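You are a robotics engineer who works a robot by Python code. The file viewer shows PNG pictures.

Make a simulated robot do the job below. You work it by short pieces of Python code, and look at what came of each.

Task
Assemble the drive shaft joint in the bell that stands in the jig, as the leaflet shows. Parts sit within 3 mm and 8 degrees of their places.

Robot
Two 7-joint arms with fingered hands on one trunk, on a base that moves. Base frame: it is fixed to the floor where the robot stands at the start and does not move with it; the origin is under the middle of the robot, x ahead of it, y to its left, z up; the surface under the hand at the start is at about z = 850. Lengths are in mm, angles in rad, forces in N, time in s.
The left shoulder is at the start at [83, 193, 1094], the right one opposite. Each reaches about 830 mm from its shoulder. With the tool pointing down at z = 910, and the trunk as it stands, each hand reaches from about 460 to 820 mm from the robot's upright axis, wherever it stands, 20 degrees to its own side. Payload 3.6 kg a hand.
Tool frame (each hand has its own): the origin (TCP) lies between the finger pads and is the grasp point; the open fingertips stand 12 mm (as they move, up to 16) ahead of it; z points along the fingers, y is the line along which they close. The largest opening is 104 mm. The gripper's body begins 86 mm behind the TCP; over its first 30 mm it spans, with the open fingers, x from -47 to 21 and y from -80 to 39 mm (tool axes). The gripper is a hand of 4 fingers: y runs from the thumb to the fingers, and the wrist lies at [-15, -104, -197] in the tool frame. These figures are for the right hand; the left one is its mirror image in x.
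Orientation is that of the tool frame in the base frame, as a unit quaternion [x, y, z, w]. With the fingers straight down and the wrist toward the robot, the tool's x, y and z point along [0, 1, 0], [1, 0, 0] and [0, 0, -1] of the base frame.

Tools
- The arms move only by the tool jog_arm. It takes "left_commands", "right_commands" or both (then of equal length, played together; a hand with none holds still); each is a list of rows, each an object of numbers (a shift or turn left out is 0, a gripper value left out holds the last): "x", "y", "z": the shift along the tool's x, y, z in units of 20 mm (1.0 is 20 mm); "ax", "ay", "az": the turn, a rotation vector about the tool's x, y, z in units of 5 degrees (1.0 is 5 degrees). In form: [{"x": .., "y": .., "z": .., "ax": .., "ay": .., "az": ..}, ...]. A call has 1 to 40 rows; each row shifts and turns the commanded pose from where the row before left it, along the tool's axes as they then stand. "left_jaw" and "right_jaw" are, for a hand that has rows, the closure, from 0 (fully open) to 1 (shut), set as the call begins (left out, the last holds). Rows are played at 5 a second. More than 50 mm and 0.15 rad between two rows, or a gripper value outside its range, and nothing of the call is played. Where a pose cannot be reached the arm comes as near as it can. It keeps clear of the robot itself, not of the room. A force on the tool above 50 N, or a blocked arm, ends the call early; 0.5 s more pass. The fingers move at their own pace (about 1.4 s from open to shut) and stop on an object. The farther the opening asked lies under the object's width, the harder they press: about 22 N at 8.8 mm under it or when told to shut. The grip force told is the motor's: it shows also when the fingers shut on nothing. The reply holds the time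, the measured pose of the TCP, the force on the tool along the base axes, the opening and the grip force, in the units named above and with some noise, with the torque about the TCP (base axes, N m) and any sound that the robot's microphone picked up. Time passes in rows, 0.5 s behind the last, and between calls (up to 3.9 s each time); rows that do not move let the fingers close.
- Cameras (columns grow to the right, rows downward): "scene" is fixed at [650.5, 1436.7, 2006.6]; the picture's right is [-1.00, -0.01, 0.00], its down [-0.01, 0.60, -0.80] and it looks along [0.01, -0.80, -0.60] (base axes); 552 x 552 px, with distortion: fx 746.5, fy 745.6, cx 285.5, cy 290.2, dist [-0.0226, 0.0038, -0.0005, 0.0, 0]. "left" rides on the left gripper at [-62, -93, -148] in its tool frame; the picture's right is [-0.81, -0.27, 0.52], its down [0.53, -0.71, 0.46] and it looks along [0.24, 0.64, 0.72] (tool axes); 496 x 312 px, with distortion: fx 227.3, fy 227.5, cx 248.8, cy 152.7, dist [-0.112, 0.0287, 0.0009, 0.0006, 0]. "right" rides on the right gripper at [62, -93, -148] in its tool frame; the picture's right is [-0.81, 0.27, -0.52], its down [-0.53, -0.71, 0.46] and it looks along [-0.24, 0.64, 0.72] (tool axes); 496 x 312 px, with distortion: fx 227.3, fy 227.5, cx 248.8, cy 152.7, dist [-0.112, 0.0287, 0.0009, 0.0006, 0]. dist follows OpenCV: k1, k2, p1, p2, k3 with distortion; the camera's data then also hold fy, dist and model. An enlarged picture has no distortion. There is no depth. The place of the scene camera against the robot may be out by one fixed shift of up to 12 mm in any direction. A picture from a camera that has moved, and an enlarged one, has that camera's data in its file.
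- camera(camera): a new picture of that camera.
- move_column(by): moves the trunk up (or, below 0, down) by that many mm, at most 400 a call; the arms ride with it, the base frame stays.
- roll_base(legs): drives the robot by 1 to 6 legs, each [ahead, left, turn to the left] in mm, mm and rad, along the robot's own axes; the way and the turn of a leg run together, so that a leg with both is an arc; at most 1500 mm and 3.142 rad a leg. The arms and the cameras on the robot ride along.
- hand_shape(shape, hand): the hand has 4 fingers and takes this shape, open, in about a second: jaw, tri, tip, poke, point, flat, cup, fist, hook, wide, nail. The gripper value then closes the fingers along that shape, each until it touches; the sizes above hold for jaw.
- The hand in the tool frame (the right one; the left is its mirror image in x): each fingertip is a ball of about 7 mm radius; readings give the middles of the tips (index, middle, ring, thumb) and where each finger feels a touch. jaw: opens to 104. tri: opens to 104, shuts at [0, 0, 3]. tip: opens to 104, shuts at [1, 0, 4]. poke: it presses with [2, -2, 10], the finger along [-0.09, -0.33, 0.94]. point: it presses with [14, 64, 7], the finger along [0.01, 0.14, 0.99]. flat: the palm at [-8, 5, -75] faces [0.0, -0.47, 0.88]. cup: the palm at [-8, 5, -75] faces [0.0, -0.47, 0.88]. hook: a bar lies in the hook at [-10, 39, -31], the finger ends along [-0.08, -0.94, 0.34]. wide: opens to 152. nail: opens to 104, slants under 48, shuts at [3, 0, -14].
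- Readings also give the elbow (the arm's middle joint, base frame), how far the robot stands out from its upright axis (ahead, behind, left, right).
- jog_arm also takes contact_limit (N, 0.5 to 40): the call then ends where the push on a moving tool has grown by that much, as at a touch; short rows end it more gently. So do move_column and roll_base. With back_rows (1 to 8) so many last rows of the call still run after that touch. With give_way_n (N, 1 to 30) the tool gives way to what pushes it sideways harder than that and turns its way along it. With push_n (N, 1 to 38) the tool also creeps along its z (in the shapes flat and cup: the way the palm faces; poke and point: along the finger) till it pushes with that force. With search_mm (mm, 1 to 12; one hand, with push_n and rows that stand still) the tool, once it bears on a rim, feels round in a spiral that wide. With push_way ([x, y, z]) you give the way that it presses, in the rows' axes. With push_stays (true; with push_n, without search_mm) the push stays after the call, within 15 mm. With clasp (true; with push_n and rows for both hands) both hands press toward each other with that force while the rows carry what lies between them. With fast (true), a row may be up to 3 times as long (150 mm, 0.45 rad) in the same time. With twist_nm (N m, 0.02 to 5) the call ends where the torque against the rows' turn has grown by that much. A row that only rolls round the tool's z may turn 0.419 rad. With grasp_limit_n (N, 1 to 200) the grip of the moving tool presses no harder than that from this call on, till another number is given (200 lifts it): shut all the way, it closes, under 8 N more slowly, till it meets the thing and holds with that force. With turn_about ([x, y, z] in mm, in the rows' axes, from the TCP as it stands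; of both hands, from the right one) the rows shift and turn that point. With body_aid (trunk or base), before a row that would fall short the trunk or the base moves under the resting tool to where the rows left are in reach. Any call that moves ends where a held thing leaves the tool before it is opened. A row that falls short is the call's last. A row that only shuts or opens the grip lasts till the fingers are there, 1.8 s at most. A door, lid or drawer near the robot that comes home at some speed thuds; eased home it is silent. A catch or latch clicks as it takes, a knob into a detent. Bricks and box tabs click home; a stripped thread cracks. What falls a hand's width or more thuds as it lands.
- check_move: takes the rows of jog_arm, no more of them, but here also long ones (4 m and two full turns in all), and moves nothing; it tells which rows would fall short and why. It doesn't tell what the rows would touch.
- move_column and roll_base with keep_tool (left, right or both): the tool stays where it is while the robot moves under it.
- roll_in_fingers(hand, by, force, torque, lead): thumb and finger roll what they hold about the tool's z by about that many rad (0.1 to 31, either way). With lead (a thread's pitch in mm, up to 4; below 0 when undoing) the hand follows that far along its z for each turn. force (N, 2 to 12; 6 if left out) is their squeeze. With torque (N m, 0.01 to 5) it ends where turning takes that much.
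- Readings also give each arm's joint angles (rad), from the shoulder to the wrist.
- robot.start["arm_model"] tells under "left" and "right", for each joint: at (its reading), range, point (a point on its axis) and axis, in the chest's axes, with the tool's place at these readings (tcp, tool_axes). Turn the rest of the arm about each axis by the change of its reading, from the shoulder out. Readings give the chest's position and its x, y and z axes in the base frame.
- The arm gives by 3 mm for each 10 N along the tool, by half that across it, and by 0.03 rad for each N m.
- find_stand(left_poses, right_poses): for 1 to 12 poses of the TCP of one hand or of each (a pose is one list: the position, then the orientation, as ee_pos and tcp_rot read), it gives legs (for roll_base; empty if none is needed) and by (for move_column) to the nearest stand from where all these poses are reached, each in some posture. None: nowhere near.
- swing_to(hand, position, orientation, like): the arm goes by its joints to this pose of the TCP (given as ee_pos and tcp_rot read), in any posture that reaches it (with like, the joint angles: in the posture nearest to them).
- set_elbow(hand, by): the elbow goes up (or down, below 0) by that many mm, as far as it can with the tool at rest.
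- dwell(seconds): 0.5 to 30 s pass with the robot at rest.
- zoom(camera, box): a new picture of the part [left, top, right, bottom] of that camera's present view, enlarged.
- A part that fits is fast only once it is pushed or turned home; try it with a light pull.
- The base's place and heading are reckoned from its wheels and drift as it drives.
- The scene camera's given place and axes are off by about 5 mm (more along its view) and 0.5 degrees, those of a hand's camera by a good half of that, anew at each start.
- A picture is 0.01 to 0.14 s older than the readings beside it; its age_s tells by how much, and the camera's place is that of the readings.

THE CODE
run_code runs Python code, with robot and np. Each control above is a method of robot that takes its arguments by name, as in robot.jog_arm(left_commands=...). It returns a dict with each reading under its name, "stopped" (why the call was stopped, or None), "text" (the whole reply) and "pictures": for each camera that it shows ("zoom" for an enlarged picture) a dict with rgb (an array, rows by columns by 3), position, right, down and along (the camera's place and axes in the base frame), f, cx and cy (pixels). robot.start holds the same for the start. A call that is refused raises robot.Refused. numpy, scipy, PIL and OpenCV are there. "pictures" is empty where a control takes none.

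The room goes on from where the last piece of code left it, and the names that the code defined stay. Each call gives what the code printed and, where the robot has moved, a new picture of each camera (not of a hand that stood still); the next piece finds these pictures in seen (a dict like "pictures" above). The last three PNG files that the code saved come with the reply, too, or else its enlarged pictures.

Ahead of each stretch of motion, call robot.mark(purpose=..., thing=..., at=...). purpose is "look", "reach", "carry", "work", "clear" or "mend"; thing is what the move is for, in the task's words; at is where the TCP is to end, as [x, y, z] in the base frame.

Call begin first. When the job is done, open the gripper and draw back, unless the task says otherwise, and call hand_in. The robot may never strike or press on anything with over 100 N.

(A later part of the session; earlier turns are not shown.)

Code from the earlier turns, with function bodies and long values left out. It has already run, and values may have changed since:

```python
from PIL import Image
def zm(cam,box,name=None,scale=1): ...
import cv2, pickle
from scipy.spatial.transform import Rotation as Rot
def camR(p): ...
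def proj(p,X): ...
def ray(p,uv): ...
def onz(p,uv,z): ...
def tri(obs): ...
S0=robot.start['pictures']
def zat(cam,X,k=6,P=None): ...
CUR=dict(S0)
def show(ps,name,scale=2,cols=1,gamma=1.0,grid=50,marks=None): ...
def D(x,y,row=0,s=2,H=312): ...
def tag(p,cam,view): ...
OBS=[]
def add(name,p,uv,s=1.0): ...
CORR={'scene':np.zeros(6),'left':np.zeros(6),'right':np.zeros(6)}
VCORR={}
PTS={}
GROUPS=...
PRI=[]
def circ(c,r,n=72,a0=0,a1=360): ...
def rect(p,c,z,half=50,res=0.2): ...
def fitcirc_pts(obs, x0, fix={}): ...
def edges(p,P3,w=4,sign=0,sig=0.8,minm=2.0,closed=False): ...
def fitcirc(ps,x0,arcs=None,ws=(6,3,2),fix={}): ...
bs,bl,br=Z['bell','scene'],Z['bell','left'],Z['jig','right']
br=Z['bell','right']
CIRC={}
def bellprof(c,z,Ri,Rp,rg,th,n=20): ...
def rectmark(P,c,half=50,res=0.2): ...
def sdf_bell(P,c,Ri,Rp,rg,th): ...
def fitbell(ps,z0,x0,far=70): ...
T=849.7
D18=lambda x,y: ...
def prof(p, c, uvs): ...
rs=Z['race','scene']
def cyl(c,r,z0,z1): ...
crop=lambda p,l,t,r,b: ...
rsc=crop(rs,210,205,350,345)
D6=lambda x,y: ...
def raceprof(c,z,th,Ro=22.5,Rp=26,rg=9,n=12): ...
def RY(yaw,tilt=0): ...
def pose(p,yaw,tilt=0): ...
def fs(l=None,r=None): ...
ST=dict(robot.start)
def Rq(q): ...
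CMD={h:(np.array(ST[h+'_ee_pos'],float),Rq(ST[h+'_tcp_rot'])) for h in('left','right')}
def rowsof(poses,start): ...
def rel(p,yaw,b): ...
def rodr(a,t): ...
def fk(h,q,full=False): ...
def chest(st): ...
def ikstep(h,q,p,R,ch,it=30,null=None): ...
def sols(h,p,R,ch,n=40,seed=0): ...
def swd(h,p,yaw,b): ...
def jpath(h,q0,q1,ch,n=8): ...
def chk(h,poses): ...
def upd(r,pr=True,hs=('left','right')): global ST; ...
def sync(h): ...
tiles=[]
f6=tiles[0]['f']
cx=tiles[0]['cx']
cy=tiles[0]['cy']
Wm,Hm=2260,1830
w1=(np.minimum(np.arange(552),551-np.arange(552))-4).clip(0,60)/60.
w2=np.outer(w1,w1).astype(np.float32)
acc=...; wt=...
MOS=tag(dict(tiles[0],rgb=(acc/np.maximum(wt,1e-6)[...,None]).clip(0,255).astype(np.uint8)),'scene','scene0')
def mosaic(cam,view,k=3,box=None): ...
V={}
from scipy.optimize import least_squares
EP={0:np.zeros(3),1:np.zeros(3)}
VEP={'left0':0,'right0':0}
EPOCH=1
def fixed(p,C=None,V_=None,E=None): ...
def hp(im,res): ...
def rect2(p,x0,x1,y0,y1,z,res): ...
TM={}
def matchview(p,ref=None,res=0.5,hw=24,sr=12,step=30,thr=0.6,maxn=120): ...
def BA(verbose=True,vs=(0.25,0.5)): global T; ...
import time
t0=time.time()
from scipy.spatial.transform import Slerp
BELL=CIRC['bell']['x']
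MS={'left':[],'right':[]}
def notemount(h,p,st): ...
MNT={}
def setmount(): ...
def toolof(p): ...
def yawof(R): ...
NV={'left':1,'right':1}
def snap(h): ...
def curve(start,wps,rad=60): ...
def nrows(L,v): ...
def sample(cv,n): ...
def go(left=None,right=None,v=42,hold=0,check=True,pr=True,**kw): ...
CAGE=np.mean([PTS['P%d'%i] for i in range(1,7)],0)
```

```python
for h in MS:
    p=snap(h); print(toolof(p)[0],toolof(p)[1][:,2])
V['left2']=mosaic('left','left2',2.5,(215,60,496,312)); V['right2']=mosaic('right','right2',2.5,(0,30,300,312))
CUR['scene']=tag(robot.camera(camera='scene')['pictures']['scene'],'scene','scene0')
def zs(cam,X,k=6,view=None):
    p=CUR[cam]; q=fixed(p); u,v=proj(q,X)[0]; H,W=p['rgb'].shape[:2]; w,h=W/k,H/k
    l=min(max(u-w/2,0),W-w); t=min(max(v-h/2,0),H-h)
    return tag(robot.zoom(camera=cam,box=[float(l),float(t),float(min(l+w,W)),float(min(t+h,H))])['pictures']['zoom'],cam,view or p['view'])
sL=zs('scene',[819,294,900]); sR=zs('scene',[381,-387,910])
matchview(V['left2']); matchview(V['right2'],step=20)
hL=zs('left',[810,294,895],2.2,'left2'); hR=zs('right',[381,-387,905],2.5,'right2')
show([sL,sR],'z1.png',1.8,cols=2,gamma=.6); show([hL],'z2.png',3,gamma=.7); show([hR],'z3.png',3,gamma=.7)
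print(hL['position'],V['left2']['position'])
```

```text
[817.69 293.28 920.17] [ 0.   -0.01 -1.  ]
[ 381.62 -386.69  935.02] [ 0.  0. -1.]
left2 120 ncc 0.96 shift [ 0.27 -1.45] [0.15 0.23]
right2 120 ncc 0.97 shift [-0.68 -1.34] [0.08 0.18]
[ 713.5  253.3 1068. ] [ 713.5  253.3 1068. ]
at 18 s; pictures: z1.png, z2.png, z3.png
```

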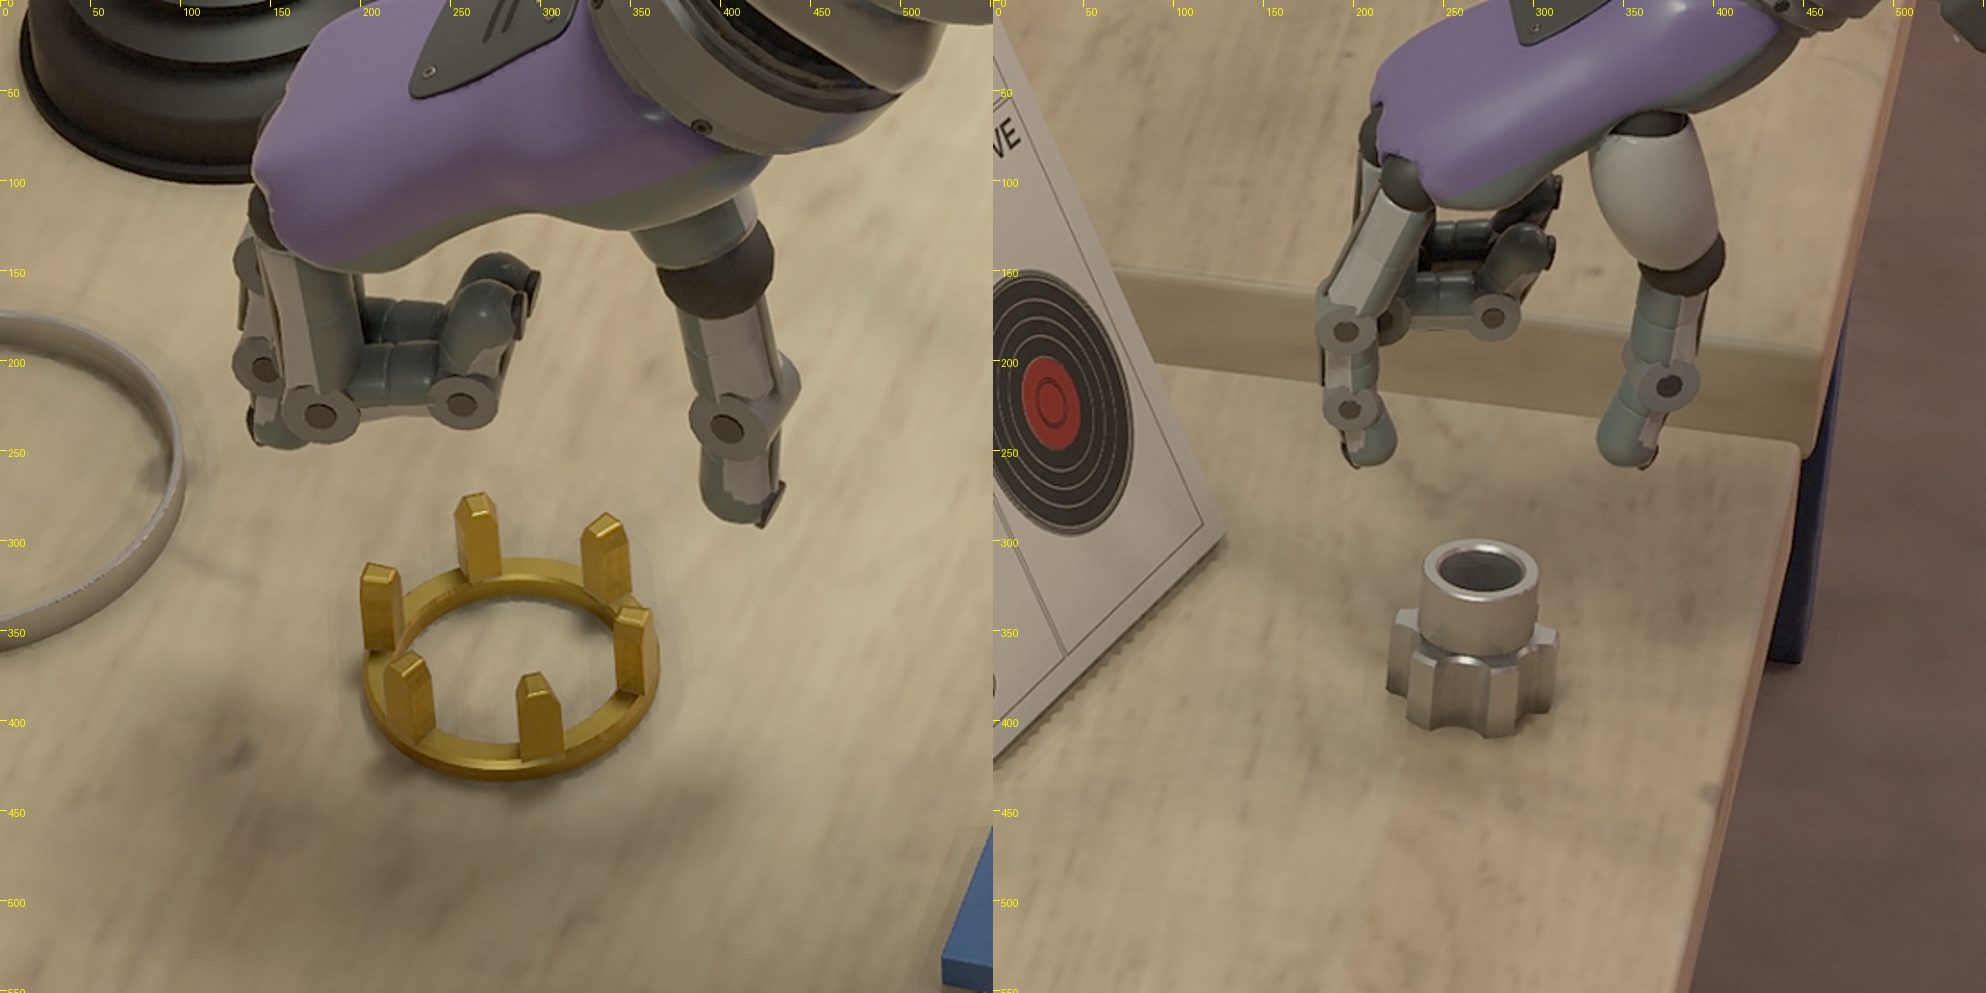

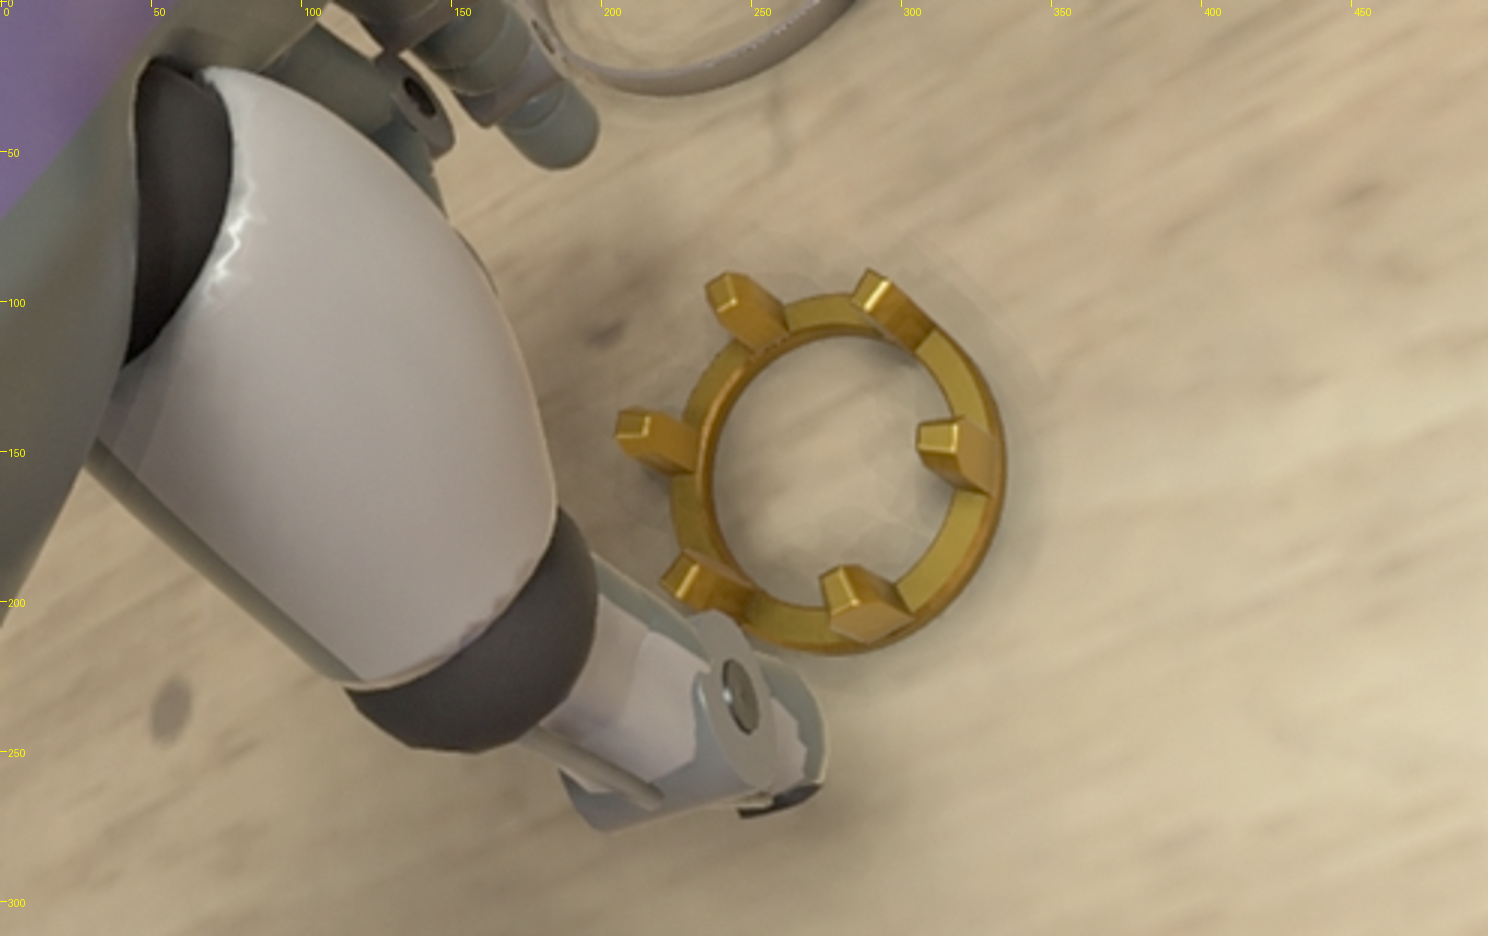

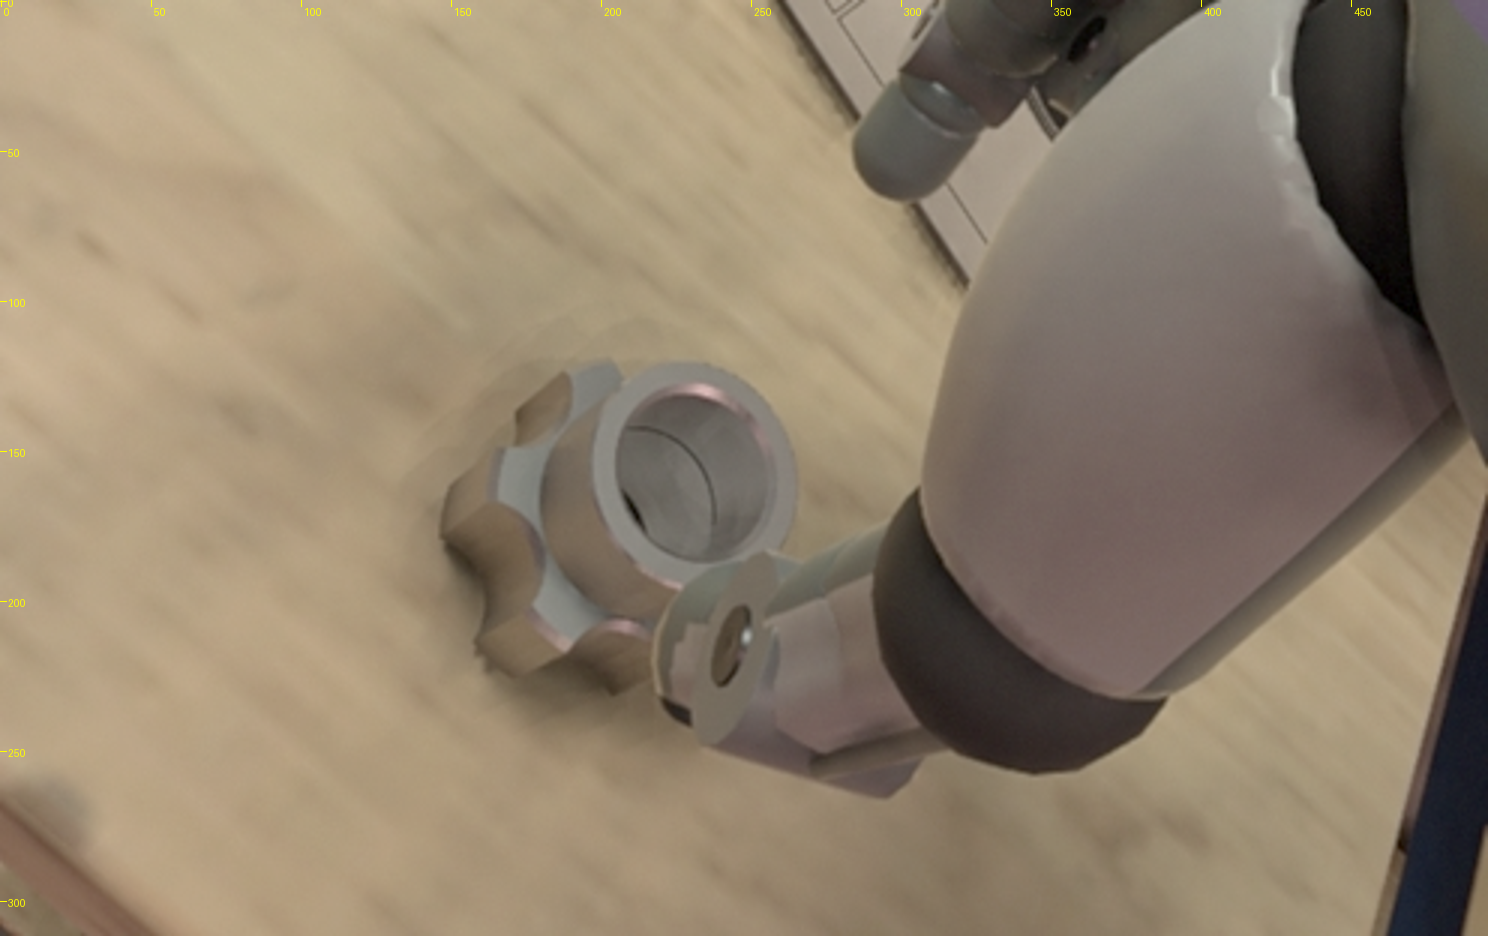

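```python
D3=lambda x,y:D(x,y,0,3)
for n,uv in dict(P6=(724,288),P1=(872,287),P2=(935,436),P3=(838,581),P4=(680,577),P5=(632,422)).items(): add(n,hL,D3(*uv))
BA(); BELL=CIRC['bell']['x']
def sphere_sil(p,C,r,n=60):
    q=fixed(p); d=np.array(C)-q['position']; L=np.linalg.norm(d); d/=L
    a=np.cross(d,q['down']); a/=np.linalg.norm(a); b=np.cross(d,a); t=np.linspace(0,2*np.pi,n,endpoint=False)
    return np.array(C)-d*r*r/L+r*np.sqrt(1-(r/L)**2)*(np.outer(np.cos(t),a)+np.outer(np.sin(t),b))
def wtool(p):
    # tool pose in world: the reckoned pose with this view's own correction
    return toolof(fixed(p,C={p['cam']:np.zeros(6)}))
def tipsW(p,st=None):
    st=st or ST; tp,R=wtool(p); t=np.array(st[p['cam']+'_fingertips']); return tp+t[[0,3]]@R.T
def cropat(p,X,hw):
    u,v=proj(fixed(p),X)[0]; H,W=p['rgb'].shape[:2]; l=int(np.clip(u-hw,0,W-2*hw)); t=int(np.clip(v-hw,0,H-2*hw)); return crop(p,l,t,l+2*hw,t+2*hw)
FT={}
for h,s,v in (('left',sL,hL),('right',sR,hR)):
    tw=tipsW(v); print(h,tw); ps=[];mk=[]
    for i in (0,1):
        z=zs(h,tw[i],6,h+'2'); FT[h,i]=(s,z)
        for p in (cropat(s,tw[i],40),cropat(z,tw[i],100)):
            k=400/p['rgb'].shape[0]; q=dict(p,rgb=cv2.resize(p['rgb'],(400,400),interpolation=cv2.INTER_CUBIC),f=p['f']*k,cx=(p['cx']+.5)*k-.5,cy=(p['cy']+.5)*k-.5)
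            ps.append(q); mk.append([proj(fixed(q),sphere_sil(q,tw[i],7))])
    show(ps,'z1.png' if h=='left' else 'z2.png',1.2,cols=4,gamma=.6,marks=mk)
```

```text
cost 108.5 n 1622
{'scene': array([-4.22,  5.29,  1.52,  1.47, -3.94,  6.83]), 'left': array([-0.23, -0.39, -2.12, -0.52,  3.48,  1.62]), 'right': array([-1.69, -0.73, -0.06,  5.57,  5.59,  1.15])}
{'left0': array([-0.01,  0.15,  0.07,  0.02, -0.92,  0.33]), 'left1': array([ 0.35, -0.38, -0.17,  0.5 ,  0.94, -0.49]), 'left2': array([-0.33,  0.13,  0.06, -0.55,  0.04,  0.14]), 'right0': array([ 0.1 ,  0.01,  0.05, -0.44,  0.4 , -0.46]), 'right1': array([ 0.08, -0.02,  0.09,  0.68,  0.11,  0.46]), 'right2': array([-0.23,  0.  , -0.14, -0.06, -0.47,  0.02])}
{0: array([ 0.01,  1.22, -1.73]), 1: array([0., 0., 0.])}
{'table': 849.25, 'balls': 862.73, 'tray': 856.78, 'bolts': 861.4, 'prongs': 873.18}
{'bell': array([596.61,  67.67, 973.88,  41.93])}
sd cams [2.24 1.58 2.03 0.26 0.79 0.59 1.41 1.43 1.69 0.71 0.77 0.83 1.5  1.37 1.62 0.78 0.72 0.8 ] sd circ [1.51 1.43 1.51 0.04]
{('bell', 'scene0'): 0.16, ('bell', 'left0'): 0.09, ('bell', 'right0'): 0.11, ('bell', 'left1'): 0.23, ('bell', 'right1'): 0.14, 'left1': 0.24, 'right1': 0.21, 'left2': 0.23, 'right2': 0.27}
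left [[861.46 283.93 915.56]
 [771.75 303.89 917.93]]
right [[ 414.34 -386.53  930.88]
 [ 347.64 -386.88  932.21]]
at 18 s; pictures: z1.png, z2.png
```

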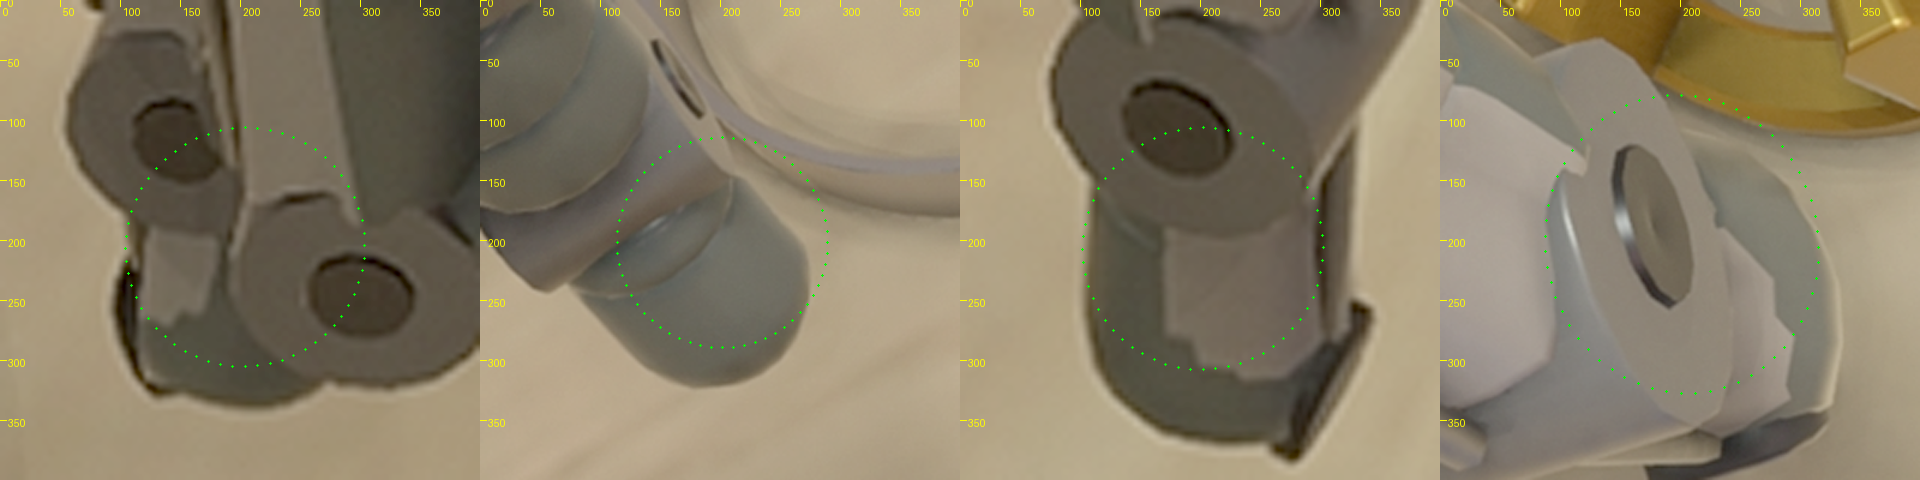

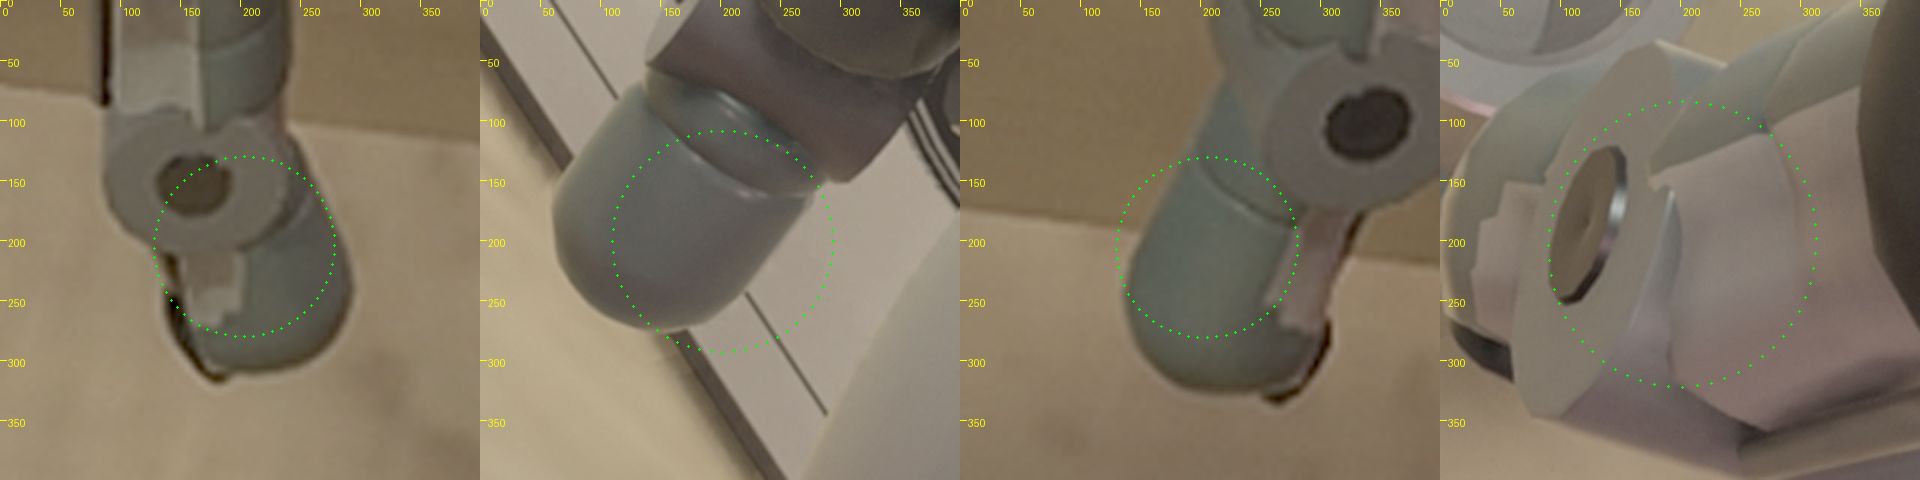

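```python
def panels(h):
    s,v={'left':(sL,hL),'right':(sR,hR)}[h]; tw=tipsW(v); ps=[]
    for i in (0,1):
        for p in (cropat(FT[h,i][0],tw[i],40),cropat(FT[h,i][1],tw[i],100)):
            k=400/p['rgb'].shape[0]; ps.append(dict(p,rgb=cv2.resize(p['rgb'],(400,400),interpolation=cv2.INTER_CUBIC),f=p['f']*k,cx=(p['cx']+.5)*k-.5,cy=(p['cy']+.5)*k-.5))
    return ps,tw
SIL={'left':[[(200,402),(250,408),(300,398),(320,385)],[(795,235),(809,280),(800,330),(770,368),(720,387),(670,380),(635,355)],[(1088,300),(1095,355),(1125,400),(1170,430),(1230,443)],[(1795,205),(1828,270),(1841,340),(1830,405)]],
'right':[[(353,290),(343,335),(315,362),(260,375)],[(553,205),(560,260),(600,310),(650,329),(700,328),(740,298)],[(1122,290),(1130,340),(1165,378),(1230,394)],[(1441,260),(1450,200),(1490,135),(1447,310)]]}
def fitsph(obs,x0,r=None):
    def f(x):
        o=[np.linalg.norm(np.cross(x[:3]-fixed(p)['position'],ray(fixed(p),uv)),axis=1)-x[3] for p,uv in obs]
        if r: o.append([(x[3]-r)*30])
        return np.concatenate(o)
    s=least_squares(f,np.r_[x0[:3],r or 7]); return s.x,s.fun.std()
for h in ('left','right'):
    ps,tw=panels(h); tp,R=wtool({'left':hL,'right':hR}[h]); mk=[]
    for i in (0,1):
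        ob=[(ps[2*i+j],(np.array(SIL[h][2*i+j],float)-[480*(2*i+j),0])/1.2-.5) for j in (0,1)]
        for rr in (None,7):
            x,sd=fitsph(ob,tw[i]+[0,0,-3],rr); print(h,i,x,round(sd,2),'tool',R.T@(x[:3]-tp),'reading',ST[h+'_fingertips'][3*i])
        mk+=[[proj(fixed(p),sphere_sil(p,x[:3],x[3]))] for p,_ in ob]
    show(ps,'z1.png' if h=='left' else 'z2.png',1.2,cols=4,gamma=.6,marks=mk)
```

```text
left 0 [860.76 286.63 914.28   6.79] 0.13 tool [ 2.3  43.53  5.97] reading [-0.2, 44.8, 4.7]
left 0 [860.85 286.58 914.56   7.  ] 0.15 tool [ 2.27 43.64  5.69] reading [-0.2, 44.8, 4.7]
left 1 [769.34 307.12 917.77   9.09] 0.13 tool [  2.84 -50.14   2.34] reading [0.2, -47.1, 2.2]
left 1 [770.77 305.72 913.54   7.  ] 0.54 tool [  1.8  -48.46   6.58] reading [0.2, -47.1, 2.2]
right 0 [ 413.27 -382.15  930.29    7.01] 0.33 tool [ 4.19 31.84  4.69] reading [-0.2, 32.9, 4.1]
right 0 [ 413.26 -382.15  930.28    7.  ] 0.31 tool [ 4.18 31.83  4.71] reading [-0.2, 32.9, 4.1]
right 1 [ 346.02 -383.59  930.59    8.54] 0.13 tool [  2.89 -35.4    4.32] reading [-0.4, -33.8, 2.7]
right 1 [ 346.9  -382.25  929.34    7.  ] 0.43 tool [  4.22 -34.53   5.57] reading [-0.4, -33.8, 2.7]
at 18 s; pictures: z1.png, z2.png
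```

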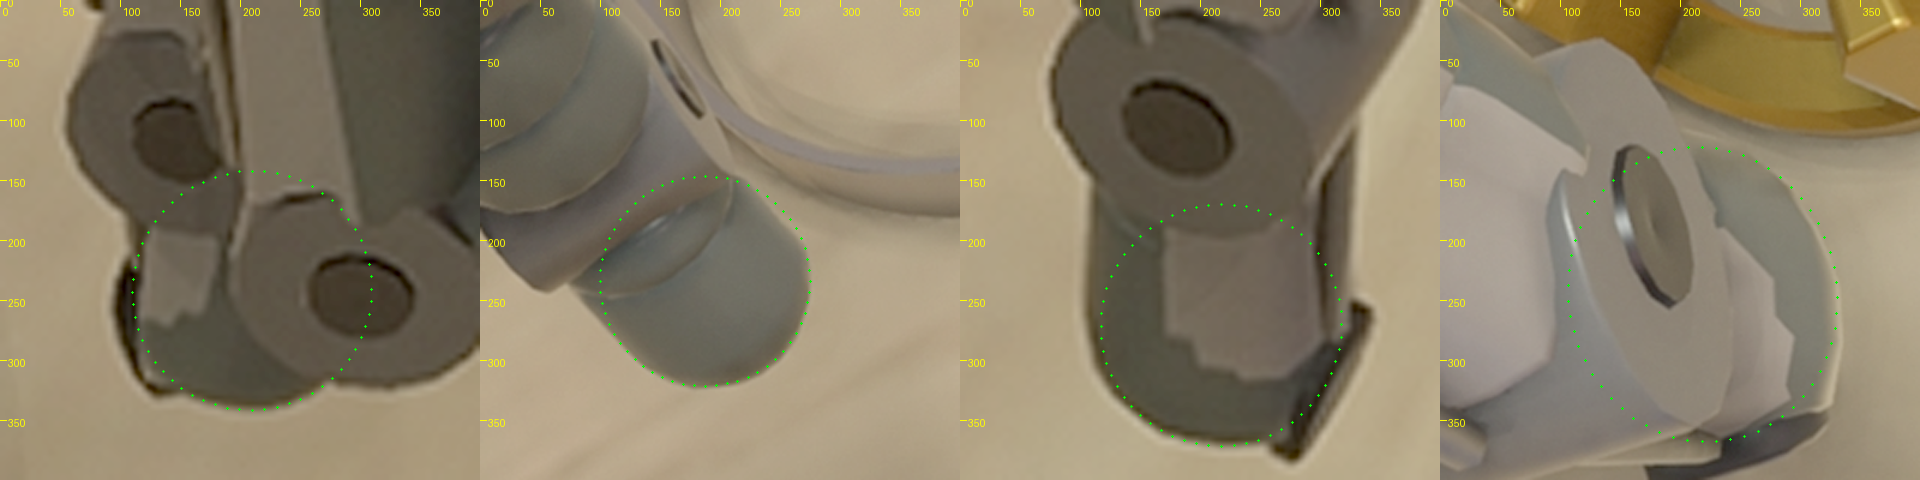

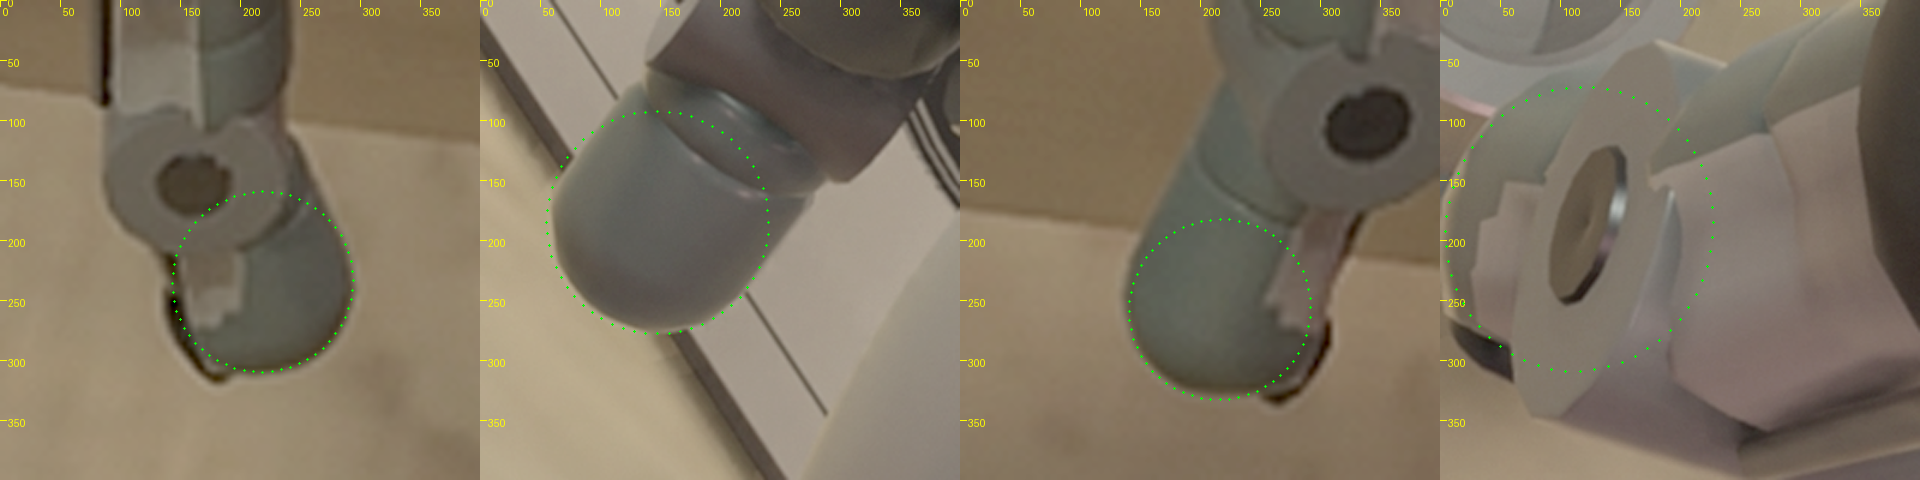

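```python
import inspect
TIPOBS=[]
for h in ('left','right'):
    ps,tw=panels(h); v={'left':hL,'right':hR}[h]
    for i in (0,1):
        ob=[(ps[2*i+j],(np.array(SIL[h][2*i+j],float)-[480*(2*i+j),0])/1.2-.5) for j in (0,1)]
        TIPOBS.append((v,np.array(ST[h+'_fingertips'][3*i]),ob,(6.8,8.2)[i],(0.5,0.9)[i]))
EXTRA=[]
def tipres(C,V_,E):
    r=[]
    for v,t,ob,rad,sg in TIPOBS:
        tp,R=toolof(fixed(v,{v['cam']:np.zeros(6)},V_,E)); c=tp+R@t
        for p,uv in ob:
            q=fixed(p,C,V_,E); r.append((np.linalg.norm(np.cross(c-q['position'],ray(q,uv)),axis=1)-rad)/sg*np.sqrt(2/len(uv)))
    return np.concatenate(r)
EXTRA.append(tipres)
def BA(verbose=True,vs=(0.25,0.5)):
    global T
    names=sorted(set(o[0] for o in OBS)); views=sorted(set([o[1]['view'] for o in OBS if o[1]['cam']!='scene']+[p['view'] for c in CIRC.values() for p,e in c['obs'] if p['cam']!='scene']+[k[0] for k in TM]))
    for n in names:
        if n not in PTS:
            ob=[(fixed(p),uv) for m,p,uv,s in OBS if m==n]; PTS[n]=tri(ob)[0]
    ni={n:i for i,n in enumerate(names)}; byp={}
    for n,p,uv,s in OBS: byp.setdefault(id(p),(p,[],[],[])); e=byp[id(p)]; e[1].append(ni[n]); e[2].append(uv); e[3].append(s)
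    cams=['scene','left','right']; gs=list(GROUPS); cn=list(CIRC); es=[e for e in EP if e!=1]
    x0=np.r_[np.concatenate([CORR[c] for c in cams]),np.concatenate([VCORR.get(v,np.zeros(6)) for v in views]),np.concatenate([EP[e] for e in es]),[np.mean([PTS[n][2] for n in GROUPS[g] if n in ni]) for g in gs],np.concatenate([CIRC[c]['x'] for c in cn]),np.concatenate([PTS[n] for n in names])]
    def un(x):
        C={c:x[6*i:6*i+6] for i,c in enumerate(cams)}; V_={v:x[18+6*i:24+6*i] for i,v in enumerate(views)}
        k0=18+6*len(views); E={e:x[k0+3*i:k0+3*i+3] for i,e in enumerate(es)}; E[1]=np.zeros(3)
        k=k0+3*len(es); k2=k+len(gs); k3=k2+4*len(cn); return C,V_,E,x[k:k2],x[k2:k3].reshape(-1,4),x[k3:].reshape(-1,3)
    info={}
    def f(x):
        C,V_,E,G,Q,P=un(x); r=[]
        for p,idx,uv,s in byp.values():
            r.append(((proj(fixed(p,C,V_,E),P[idx])-np.array(uv))/np.array(s)[:,None]).ravel())
        for q,c in zip(Q,cn):
            for p,e in CIRC[c]['obs']:
                W=onz(fixed(p,C,V_,E),e,q[2]); r.append((np.hypot(W[:,0]-q[0],W[:,1]-q[1])-q[3])/0.12*np.sqrt(10/max(len(e),10))); info[c,p['view']]=r[-1]
        for k,(ref,p,ua,ub,Wt) in TM.items():
            d=(onz(fixed(ref,C,V_,E),ua,G[0])-onz(fixed(p,C,V_,E),ub,G[0]))[:,:2]; r.append(np.einsum('nij,nj->ni',Wt,d).ravel()*0.8); info[k[0]]=r[-1]
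        for g in EXTRA: r.append(g(C,V_,E)); info[g.__name__]=r[-1]
        r.append(C['scene']/[8,8,10,7,7,7])
        for c in cams[1:]: r.append(C[c]/[2.5,2.5,3,5,5,5])
        for v in views: r.append(V_[v]/([vs[0]]*3+[vs[1]]*3))
        for e in es: r.append(E[e]/[3,3,5])
        for i,g in enumerate(gs): r.append(np.array([(P[ni[n],2]-G[i])/0.1 for n in GROUPS[g] if n in ni]))
        for n,a,val,s in PRI: r.append([(P[ni[n],a]-val)/s])
        return np.concatenate(r)
    s=least_squares(f,x0,loss='soft_l1',f_scale=1.5,x_scale='jac',max_nfev=25,ftol=1e-5); f(s.x)
    C,V_,E,G,Q,P=un(s.x); CORR.update(C); VCORR.update(V_); EP.update(E); T=float(G[0])
    for n in names: PTS[n]=P[ni[n]]
    for q,c in zip(Q,cn): CIRC[c]['x']=q
    if verbose:
        print('cost',round(s.cost,1),'n',len(s.fun)); print(C); print({k:v.round(1).tolist() for k,v in V_.items()}); print(E); print({g:round(float(v),2) for g,v in zip(gs,G)}); print(dict(zip(cn,Q)))
        cov=np.linalg.pinv(s.jac.T@s.jac); sd=np.sqrt(np.diag(cov)); print('sd cams',sd[:18],'sd circ',un(sd)[4][0])
        print({k:round(float(np.median(np.abs(v))*1.48),2) for k,v in info.items()})
BA(); BELL=CIRC['bell']['x']
for v,t,ob,rad,sg in TIPOBS:
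    tp,R=wtool(v); x,sd=fitsph(ob,tp+R@t,rad); print(v['cam'],x,R.T@(x[:3]-tp),t)
P=np.array([PTS['P%d'%i] for i in range(1,7)]); CAGE=P.mean(0); d=P-CAGE; print('cage',CAGE,(np.degrees(np.arctan2(d[:,1],d[:,0]))%60),(np.degrees(np.arctan2(d[:,1],d[:,0]))%60).mean())
print('bell',fitbell([bs,bl,br,V['left1'],V['right1']],BELL[2]-1.3,[30.5,26,9,15.9],60))
rz=zs('right',[381,-385,870],5,'right2')
x,sd,_=fitcirc([rz,rs],[380.7,-388,T+39.5,14.7],['far','far'],ws=(10,5,3)); print('race top',x,sd)
mk=np.vstack(raceprof(x,T+21,15)+[circ(x[:3],x[3])]); mk2=np.vstack(raceprof(x,T+0.8,15))
show([rz],'z1.png',3,gamma=.7,marks=[[proj(fixed(rz),mk),(proj(fixed(rz),mk2),(255,0,0))]])
show([rsc],'z2.png',6,gamma=.7,marks=[[proj(fixed(rsc),mk),(proj(fixed(rsc),mk2),(255,0,0))]])
```

```text
cost 181.4 n 1660
{'scene': array([-4.17,  2.31,  2.86,  1.46, -4.46,  6.4 ]), 'left': array([ 0.86, -3.5 , -3.07, -0.98,  3.25,  1.34]), 'right': array([ 2.07, -0.51,  0.47,  5.93,  5.31,  0.68])}
{'left0': [0.1, 0.1, -0.0, 0.2, -0.6, 0.4], 'left1': [0.7, -0.4, -0.3, 0.5, 0.9, -0.7], 'left2': [-0.4, 0.0, 0.1, -0.8, 0.0, 0.2], 'right0': [-0.0, -0.1, 0.1, -0.3, 0.3, -0.5], 'right1': [-0.0, -0.1, 0.1, 0.8, -0.0, 0.5], 'right2': [-0.3, 0.1, -0.2, -0.1, -0.5, 0.0]}
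{0: array([-0.38,  1.08, -1.71]), 1: array([0., 0., 0.])}
{'table': 850.68, 'balls': 864.17, 'tray': 858.22, 'bolts': 862.82, 'prongs': 874.63}
{'bell': array([597.48,  64.61, 975.32,  41.93])}
sd cams [1.18 0.48 1.17 0.2  0.62 0.47 0.39 0.3  0.45 0.62 0.66 0.69 0.32 0.4  0.5  0.7  0.61 0.65] sd circ [0.37 0.37 0.43 0.03]
{('bell', 'scene0'): 0.26, ('bell', 'left0'): 0.1, ('bell', 'right0'): 0.14, ('bell', 'left1'): 0.34, ('bell', 'right1'): 0.22, 'left1': 0.32, 'right1': 0.28, 'left2': 0.31, 'right2': 0.36, 'tipres': 0.58}
left [861.55 283.79 915.75   6.8 ] [-0.36 44.82  4.5 ] [-0.2 44.8  4.7]
left [770.7  303.65 917.44   8.2 ] [ -0.3  -48.17   2.69] [  0.2 -47.1   2.2]
right [ 414.24 -385.42  931.5     6.8 ] [ 0.91 32.92  3.46] [-0.2 32.9  4.1]
right [ 347.37 -386.55  931.78    8.2 ] [ -0.06 -33.95   3.11] [ -0.4 -33.8   2.7]
cage [820.59 290.67 874.63] [47.35 46.38 47.98 47.36 48.84 46.62] 47.4211631550065
bell (array([974.06,  30.46,  25.74,   9.27,  15.8 ]), np.float64(0.11124673058212112))
race top [ 381.63 -388.67  888.1    12.88] 0.5286736490719766
at 18 s; pictures: z1.png, z2.png
```

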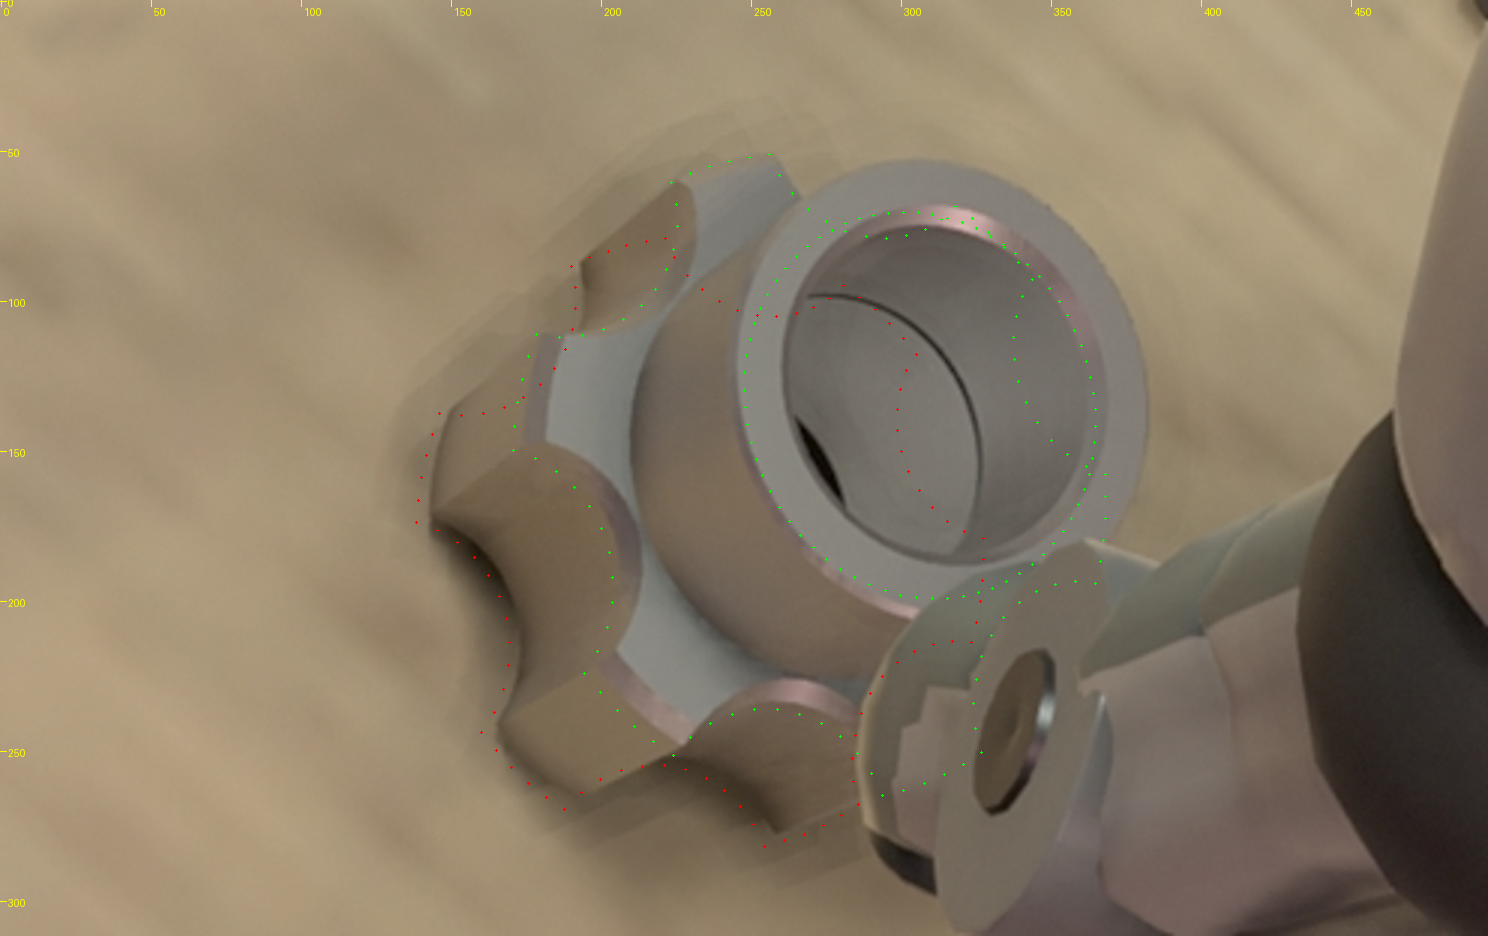

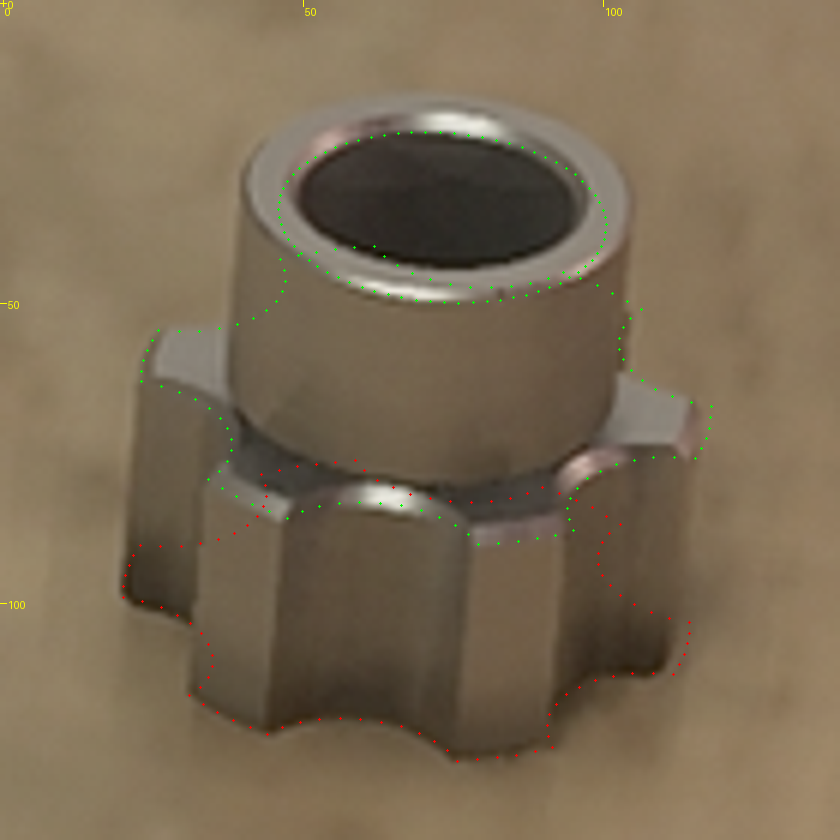

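```python
RTOP,sd=fitcirc_pts([(rz,[D3(*u) for u in [(850,173),(920,159),(1000,177),(1080,240),(1130,320),(1147,410),(1135,495),(740,360),(757,455),(830,555),(915,605)]]),(rsc,[D6(*u) for u in [(248,180),(300,118),(420,96),(560,130),(622,200),(430,287)]])],[382,-390,890,14.5]); print(RTOP,sd)
B=onz(fixed(rz),[D3(*u) for u in [(580,262),(451,410),(432,520),(497,722),(580,795),(780,833)]],T+1); d=B[:,:2]-RTOP[:2]; a=np.degrees(np.arctan2(d[:,1],d[:,0])); print(np.hypot(*d.T),a, ((a-30)%60))
for zt in (21,22,23):
    B=onz(fixed(rz),[D3(*u) for u in [(566,336),(546,441),(617,650),(692,734)]],T+zt); d=B[:,:2]-RTOP[:2]; a=np.degrees(np.arctan2(d[:,1],d[:,0])); print(zt,np.hypot(*d.T),a,((a-30)%60).mean())
B=onz(fixed(rsc),[D6(*u) for u in [(191,690),(268,732),(452,758),(550,745)]],T+0.5); d=B[:,:2]-RTOP[:2]; a=np.degrees(np.arctan2(d[:,1],d[:,0])); print(np.hypot(*d.T),a,((a-30)%60).mean())
for h,v in (('left',hL),('right',hR)): print(h,wtool(v)[0],toolof(v)[0],CMD[h][0],wtool(v)[1][:,2].round(4).tolist())
```

```text
[ 382.74 -388.91  890.34   14.84] 0.2775708610231669
[22.05 22.2  22.15 22.39 22.31 22.65] [  56.23   96.33  117.11  155.72  175.98 -144.09] [26.23  6.33 27.11  5.72 25.98  5.91]
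21 [20.86 20.94 20.98 21.82] [ 95.57 115.79 156.16 176.09] 15.903333594588329
22 [21.1  21.3  21.4  22.18] [ 96.68 116.51 155.92 175.41] 16.129361258088046
23 [21.35 21.67 21.83 22.54] [ 97.77 117.21 155.68 174.74] 16.350783078556894
[20.74 21.33 21.87 22.44] [ 34.39  57.1   96.89 118.15] 16.63354551109089
left [817.83 293.7  920.19] [817.69 293.28 920.17] [819.5 294.5 920. ] [0.0002, -0.0049, -1.0]
right [ 381.32 -386.41  934.92] [ 381.62 -386.69  935.02] [ 381. -387.  935.] [0.001, 0.0005, -1.0]
at 18 s; pictures: none, as the robot has not moved
```

```python
def go(left=None,right=None,v=42,hold=0,check=True,pr=True,**kw):
    W={h:w for h,w in (('left',left),('right',right)) if w}
    cv={h:curve(CMD[h],w) for h,w in W.items()}; n=max(nrows(c[0][-1],v) for c in cv.values())
    ps={h:sample(c,n) for h,c in cv.items()}
    for h in ps: ps[h]+=[ps[h][-1]]*hold
    rows={h+'_commands':rowsof(ps[h],CMD[h]) for h in ps}
    if check:
        t=robot.check_move(**rows)['text']
        if 'fall short' in t: print(t); raise RuntimeError('short')
    r=upd(robot.jog_arm(**rows,**kw),pr,hs=list(W))
    for h in W: after(h,ps[h][-1][0],pr)
    return r
def after(h,aim=None,pr=True):
    p=snap(h); CMD[h]=wtool(p); tp,R=CMD[h]
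    if pr: print('  ',p['view'],'tool by cam',tp,'yaw %.2f'%yawof(R),'z',R[:,2].round(4).tolist(),'aim',aim)
def grip(n=1,**kw):
    hs=[h for h in ('left','right') if h+'_jaw' in kw]
    r=upd(robot.jog_arm(**{h+'_commands':[{}]*n for h in hs},**kw),hs=hs)
    for h in hs: after(h)
    return r
def scene(): CUR['scene']=tag(robot.camera(camera='scene')['pictures']['scene'],'scene','scene0')
CMD['left']=wtool(hL); CMD['right']=wtool(hR)
RACE=np.array([382.4,-388.8])
robot.mark(purpose='reach',thing='cage (left hand) and inner race (right hand)',at=[820.6,290.7,873])
r=go(left=[([821.0,290.7,900],RY(-12.6),15),([821.0,290.7,T+22.3],RY(-12.6))],right=[([382.5,-389.2,915],RY(0),15),([382.5,-389.2,889.2],RY(0))],v=20,hold=1)
scene(); s1=zs('scene',[819,294,880]); s2=zs('scene',[381,-387,890])
h1=zs('left',[820,291,868],2.5); h2=zs('right',[382,-389,880],3)
show([s1,s2],'z1.png',1.5,cols=2,gamma=.6); show([h1,h2],'z2.png',2,cols=2,gamma=.7)
```

```text
t 20.0 stopped None
left [821.5 289.2 872.9] yaw -12.7 z [0.002, 0.004, -1.0] F [1.0, 0.4, 0.1] gap 79.6 grip 0.1 
   tips [[-0.6, 45.5, 4.0], [8.9, -4.4, -46.9], [25.3, -7.0, -54.8], [0.2, -47.1, 2.2]] 
   q [-0.712, 2.457, 0.819, 0.935, 2.117, -0.621, -0.023] elb [444.5, 358.3, 1138.9]
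right [ 383.5 -388.8  890.1] yaw 0.0 z [0.003, 0.0, -1.0] F [-0.5, 0.1, 0.7] gap 50.8 grip 0.0 
   tips [[-0.2, 32.9, 4.1], [-9.2, -4.0, -47.3], [-25.0, -7.2, -56.0], [-0.4, -33.8, 2.7]] 
   q [2.018, 1.981, -1.491, 2.381, -1.78, 0.887, -2.78] elb [-3.5, -457.3, 1108.3]
  > left joints allow a turn about the tool's z of: [0.349, -0.873]
  > right joints allow a turn about the tool's z of: [0.349, 0.0]
   left4 tool by cam [822.64 290.71 873.39] yaw -12.83 z [-0.0001, 0.0048, -1.0] aim [821.   290.7  872.98]
   right4 tool by cam [ 383.51 -390.09  890.23] yaw 0.09 z [0.0008, -0.0009, -1.0] aim [ 382.5 -389.2  889.2]
at 20 s; pictures: scene, right, left, z1.png, z2.png
```

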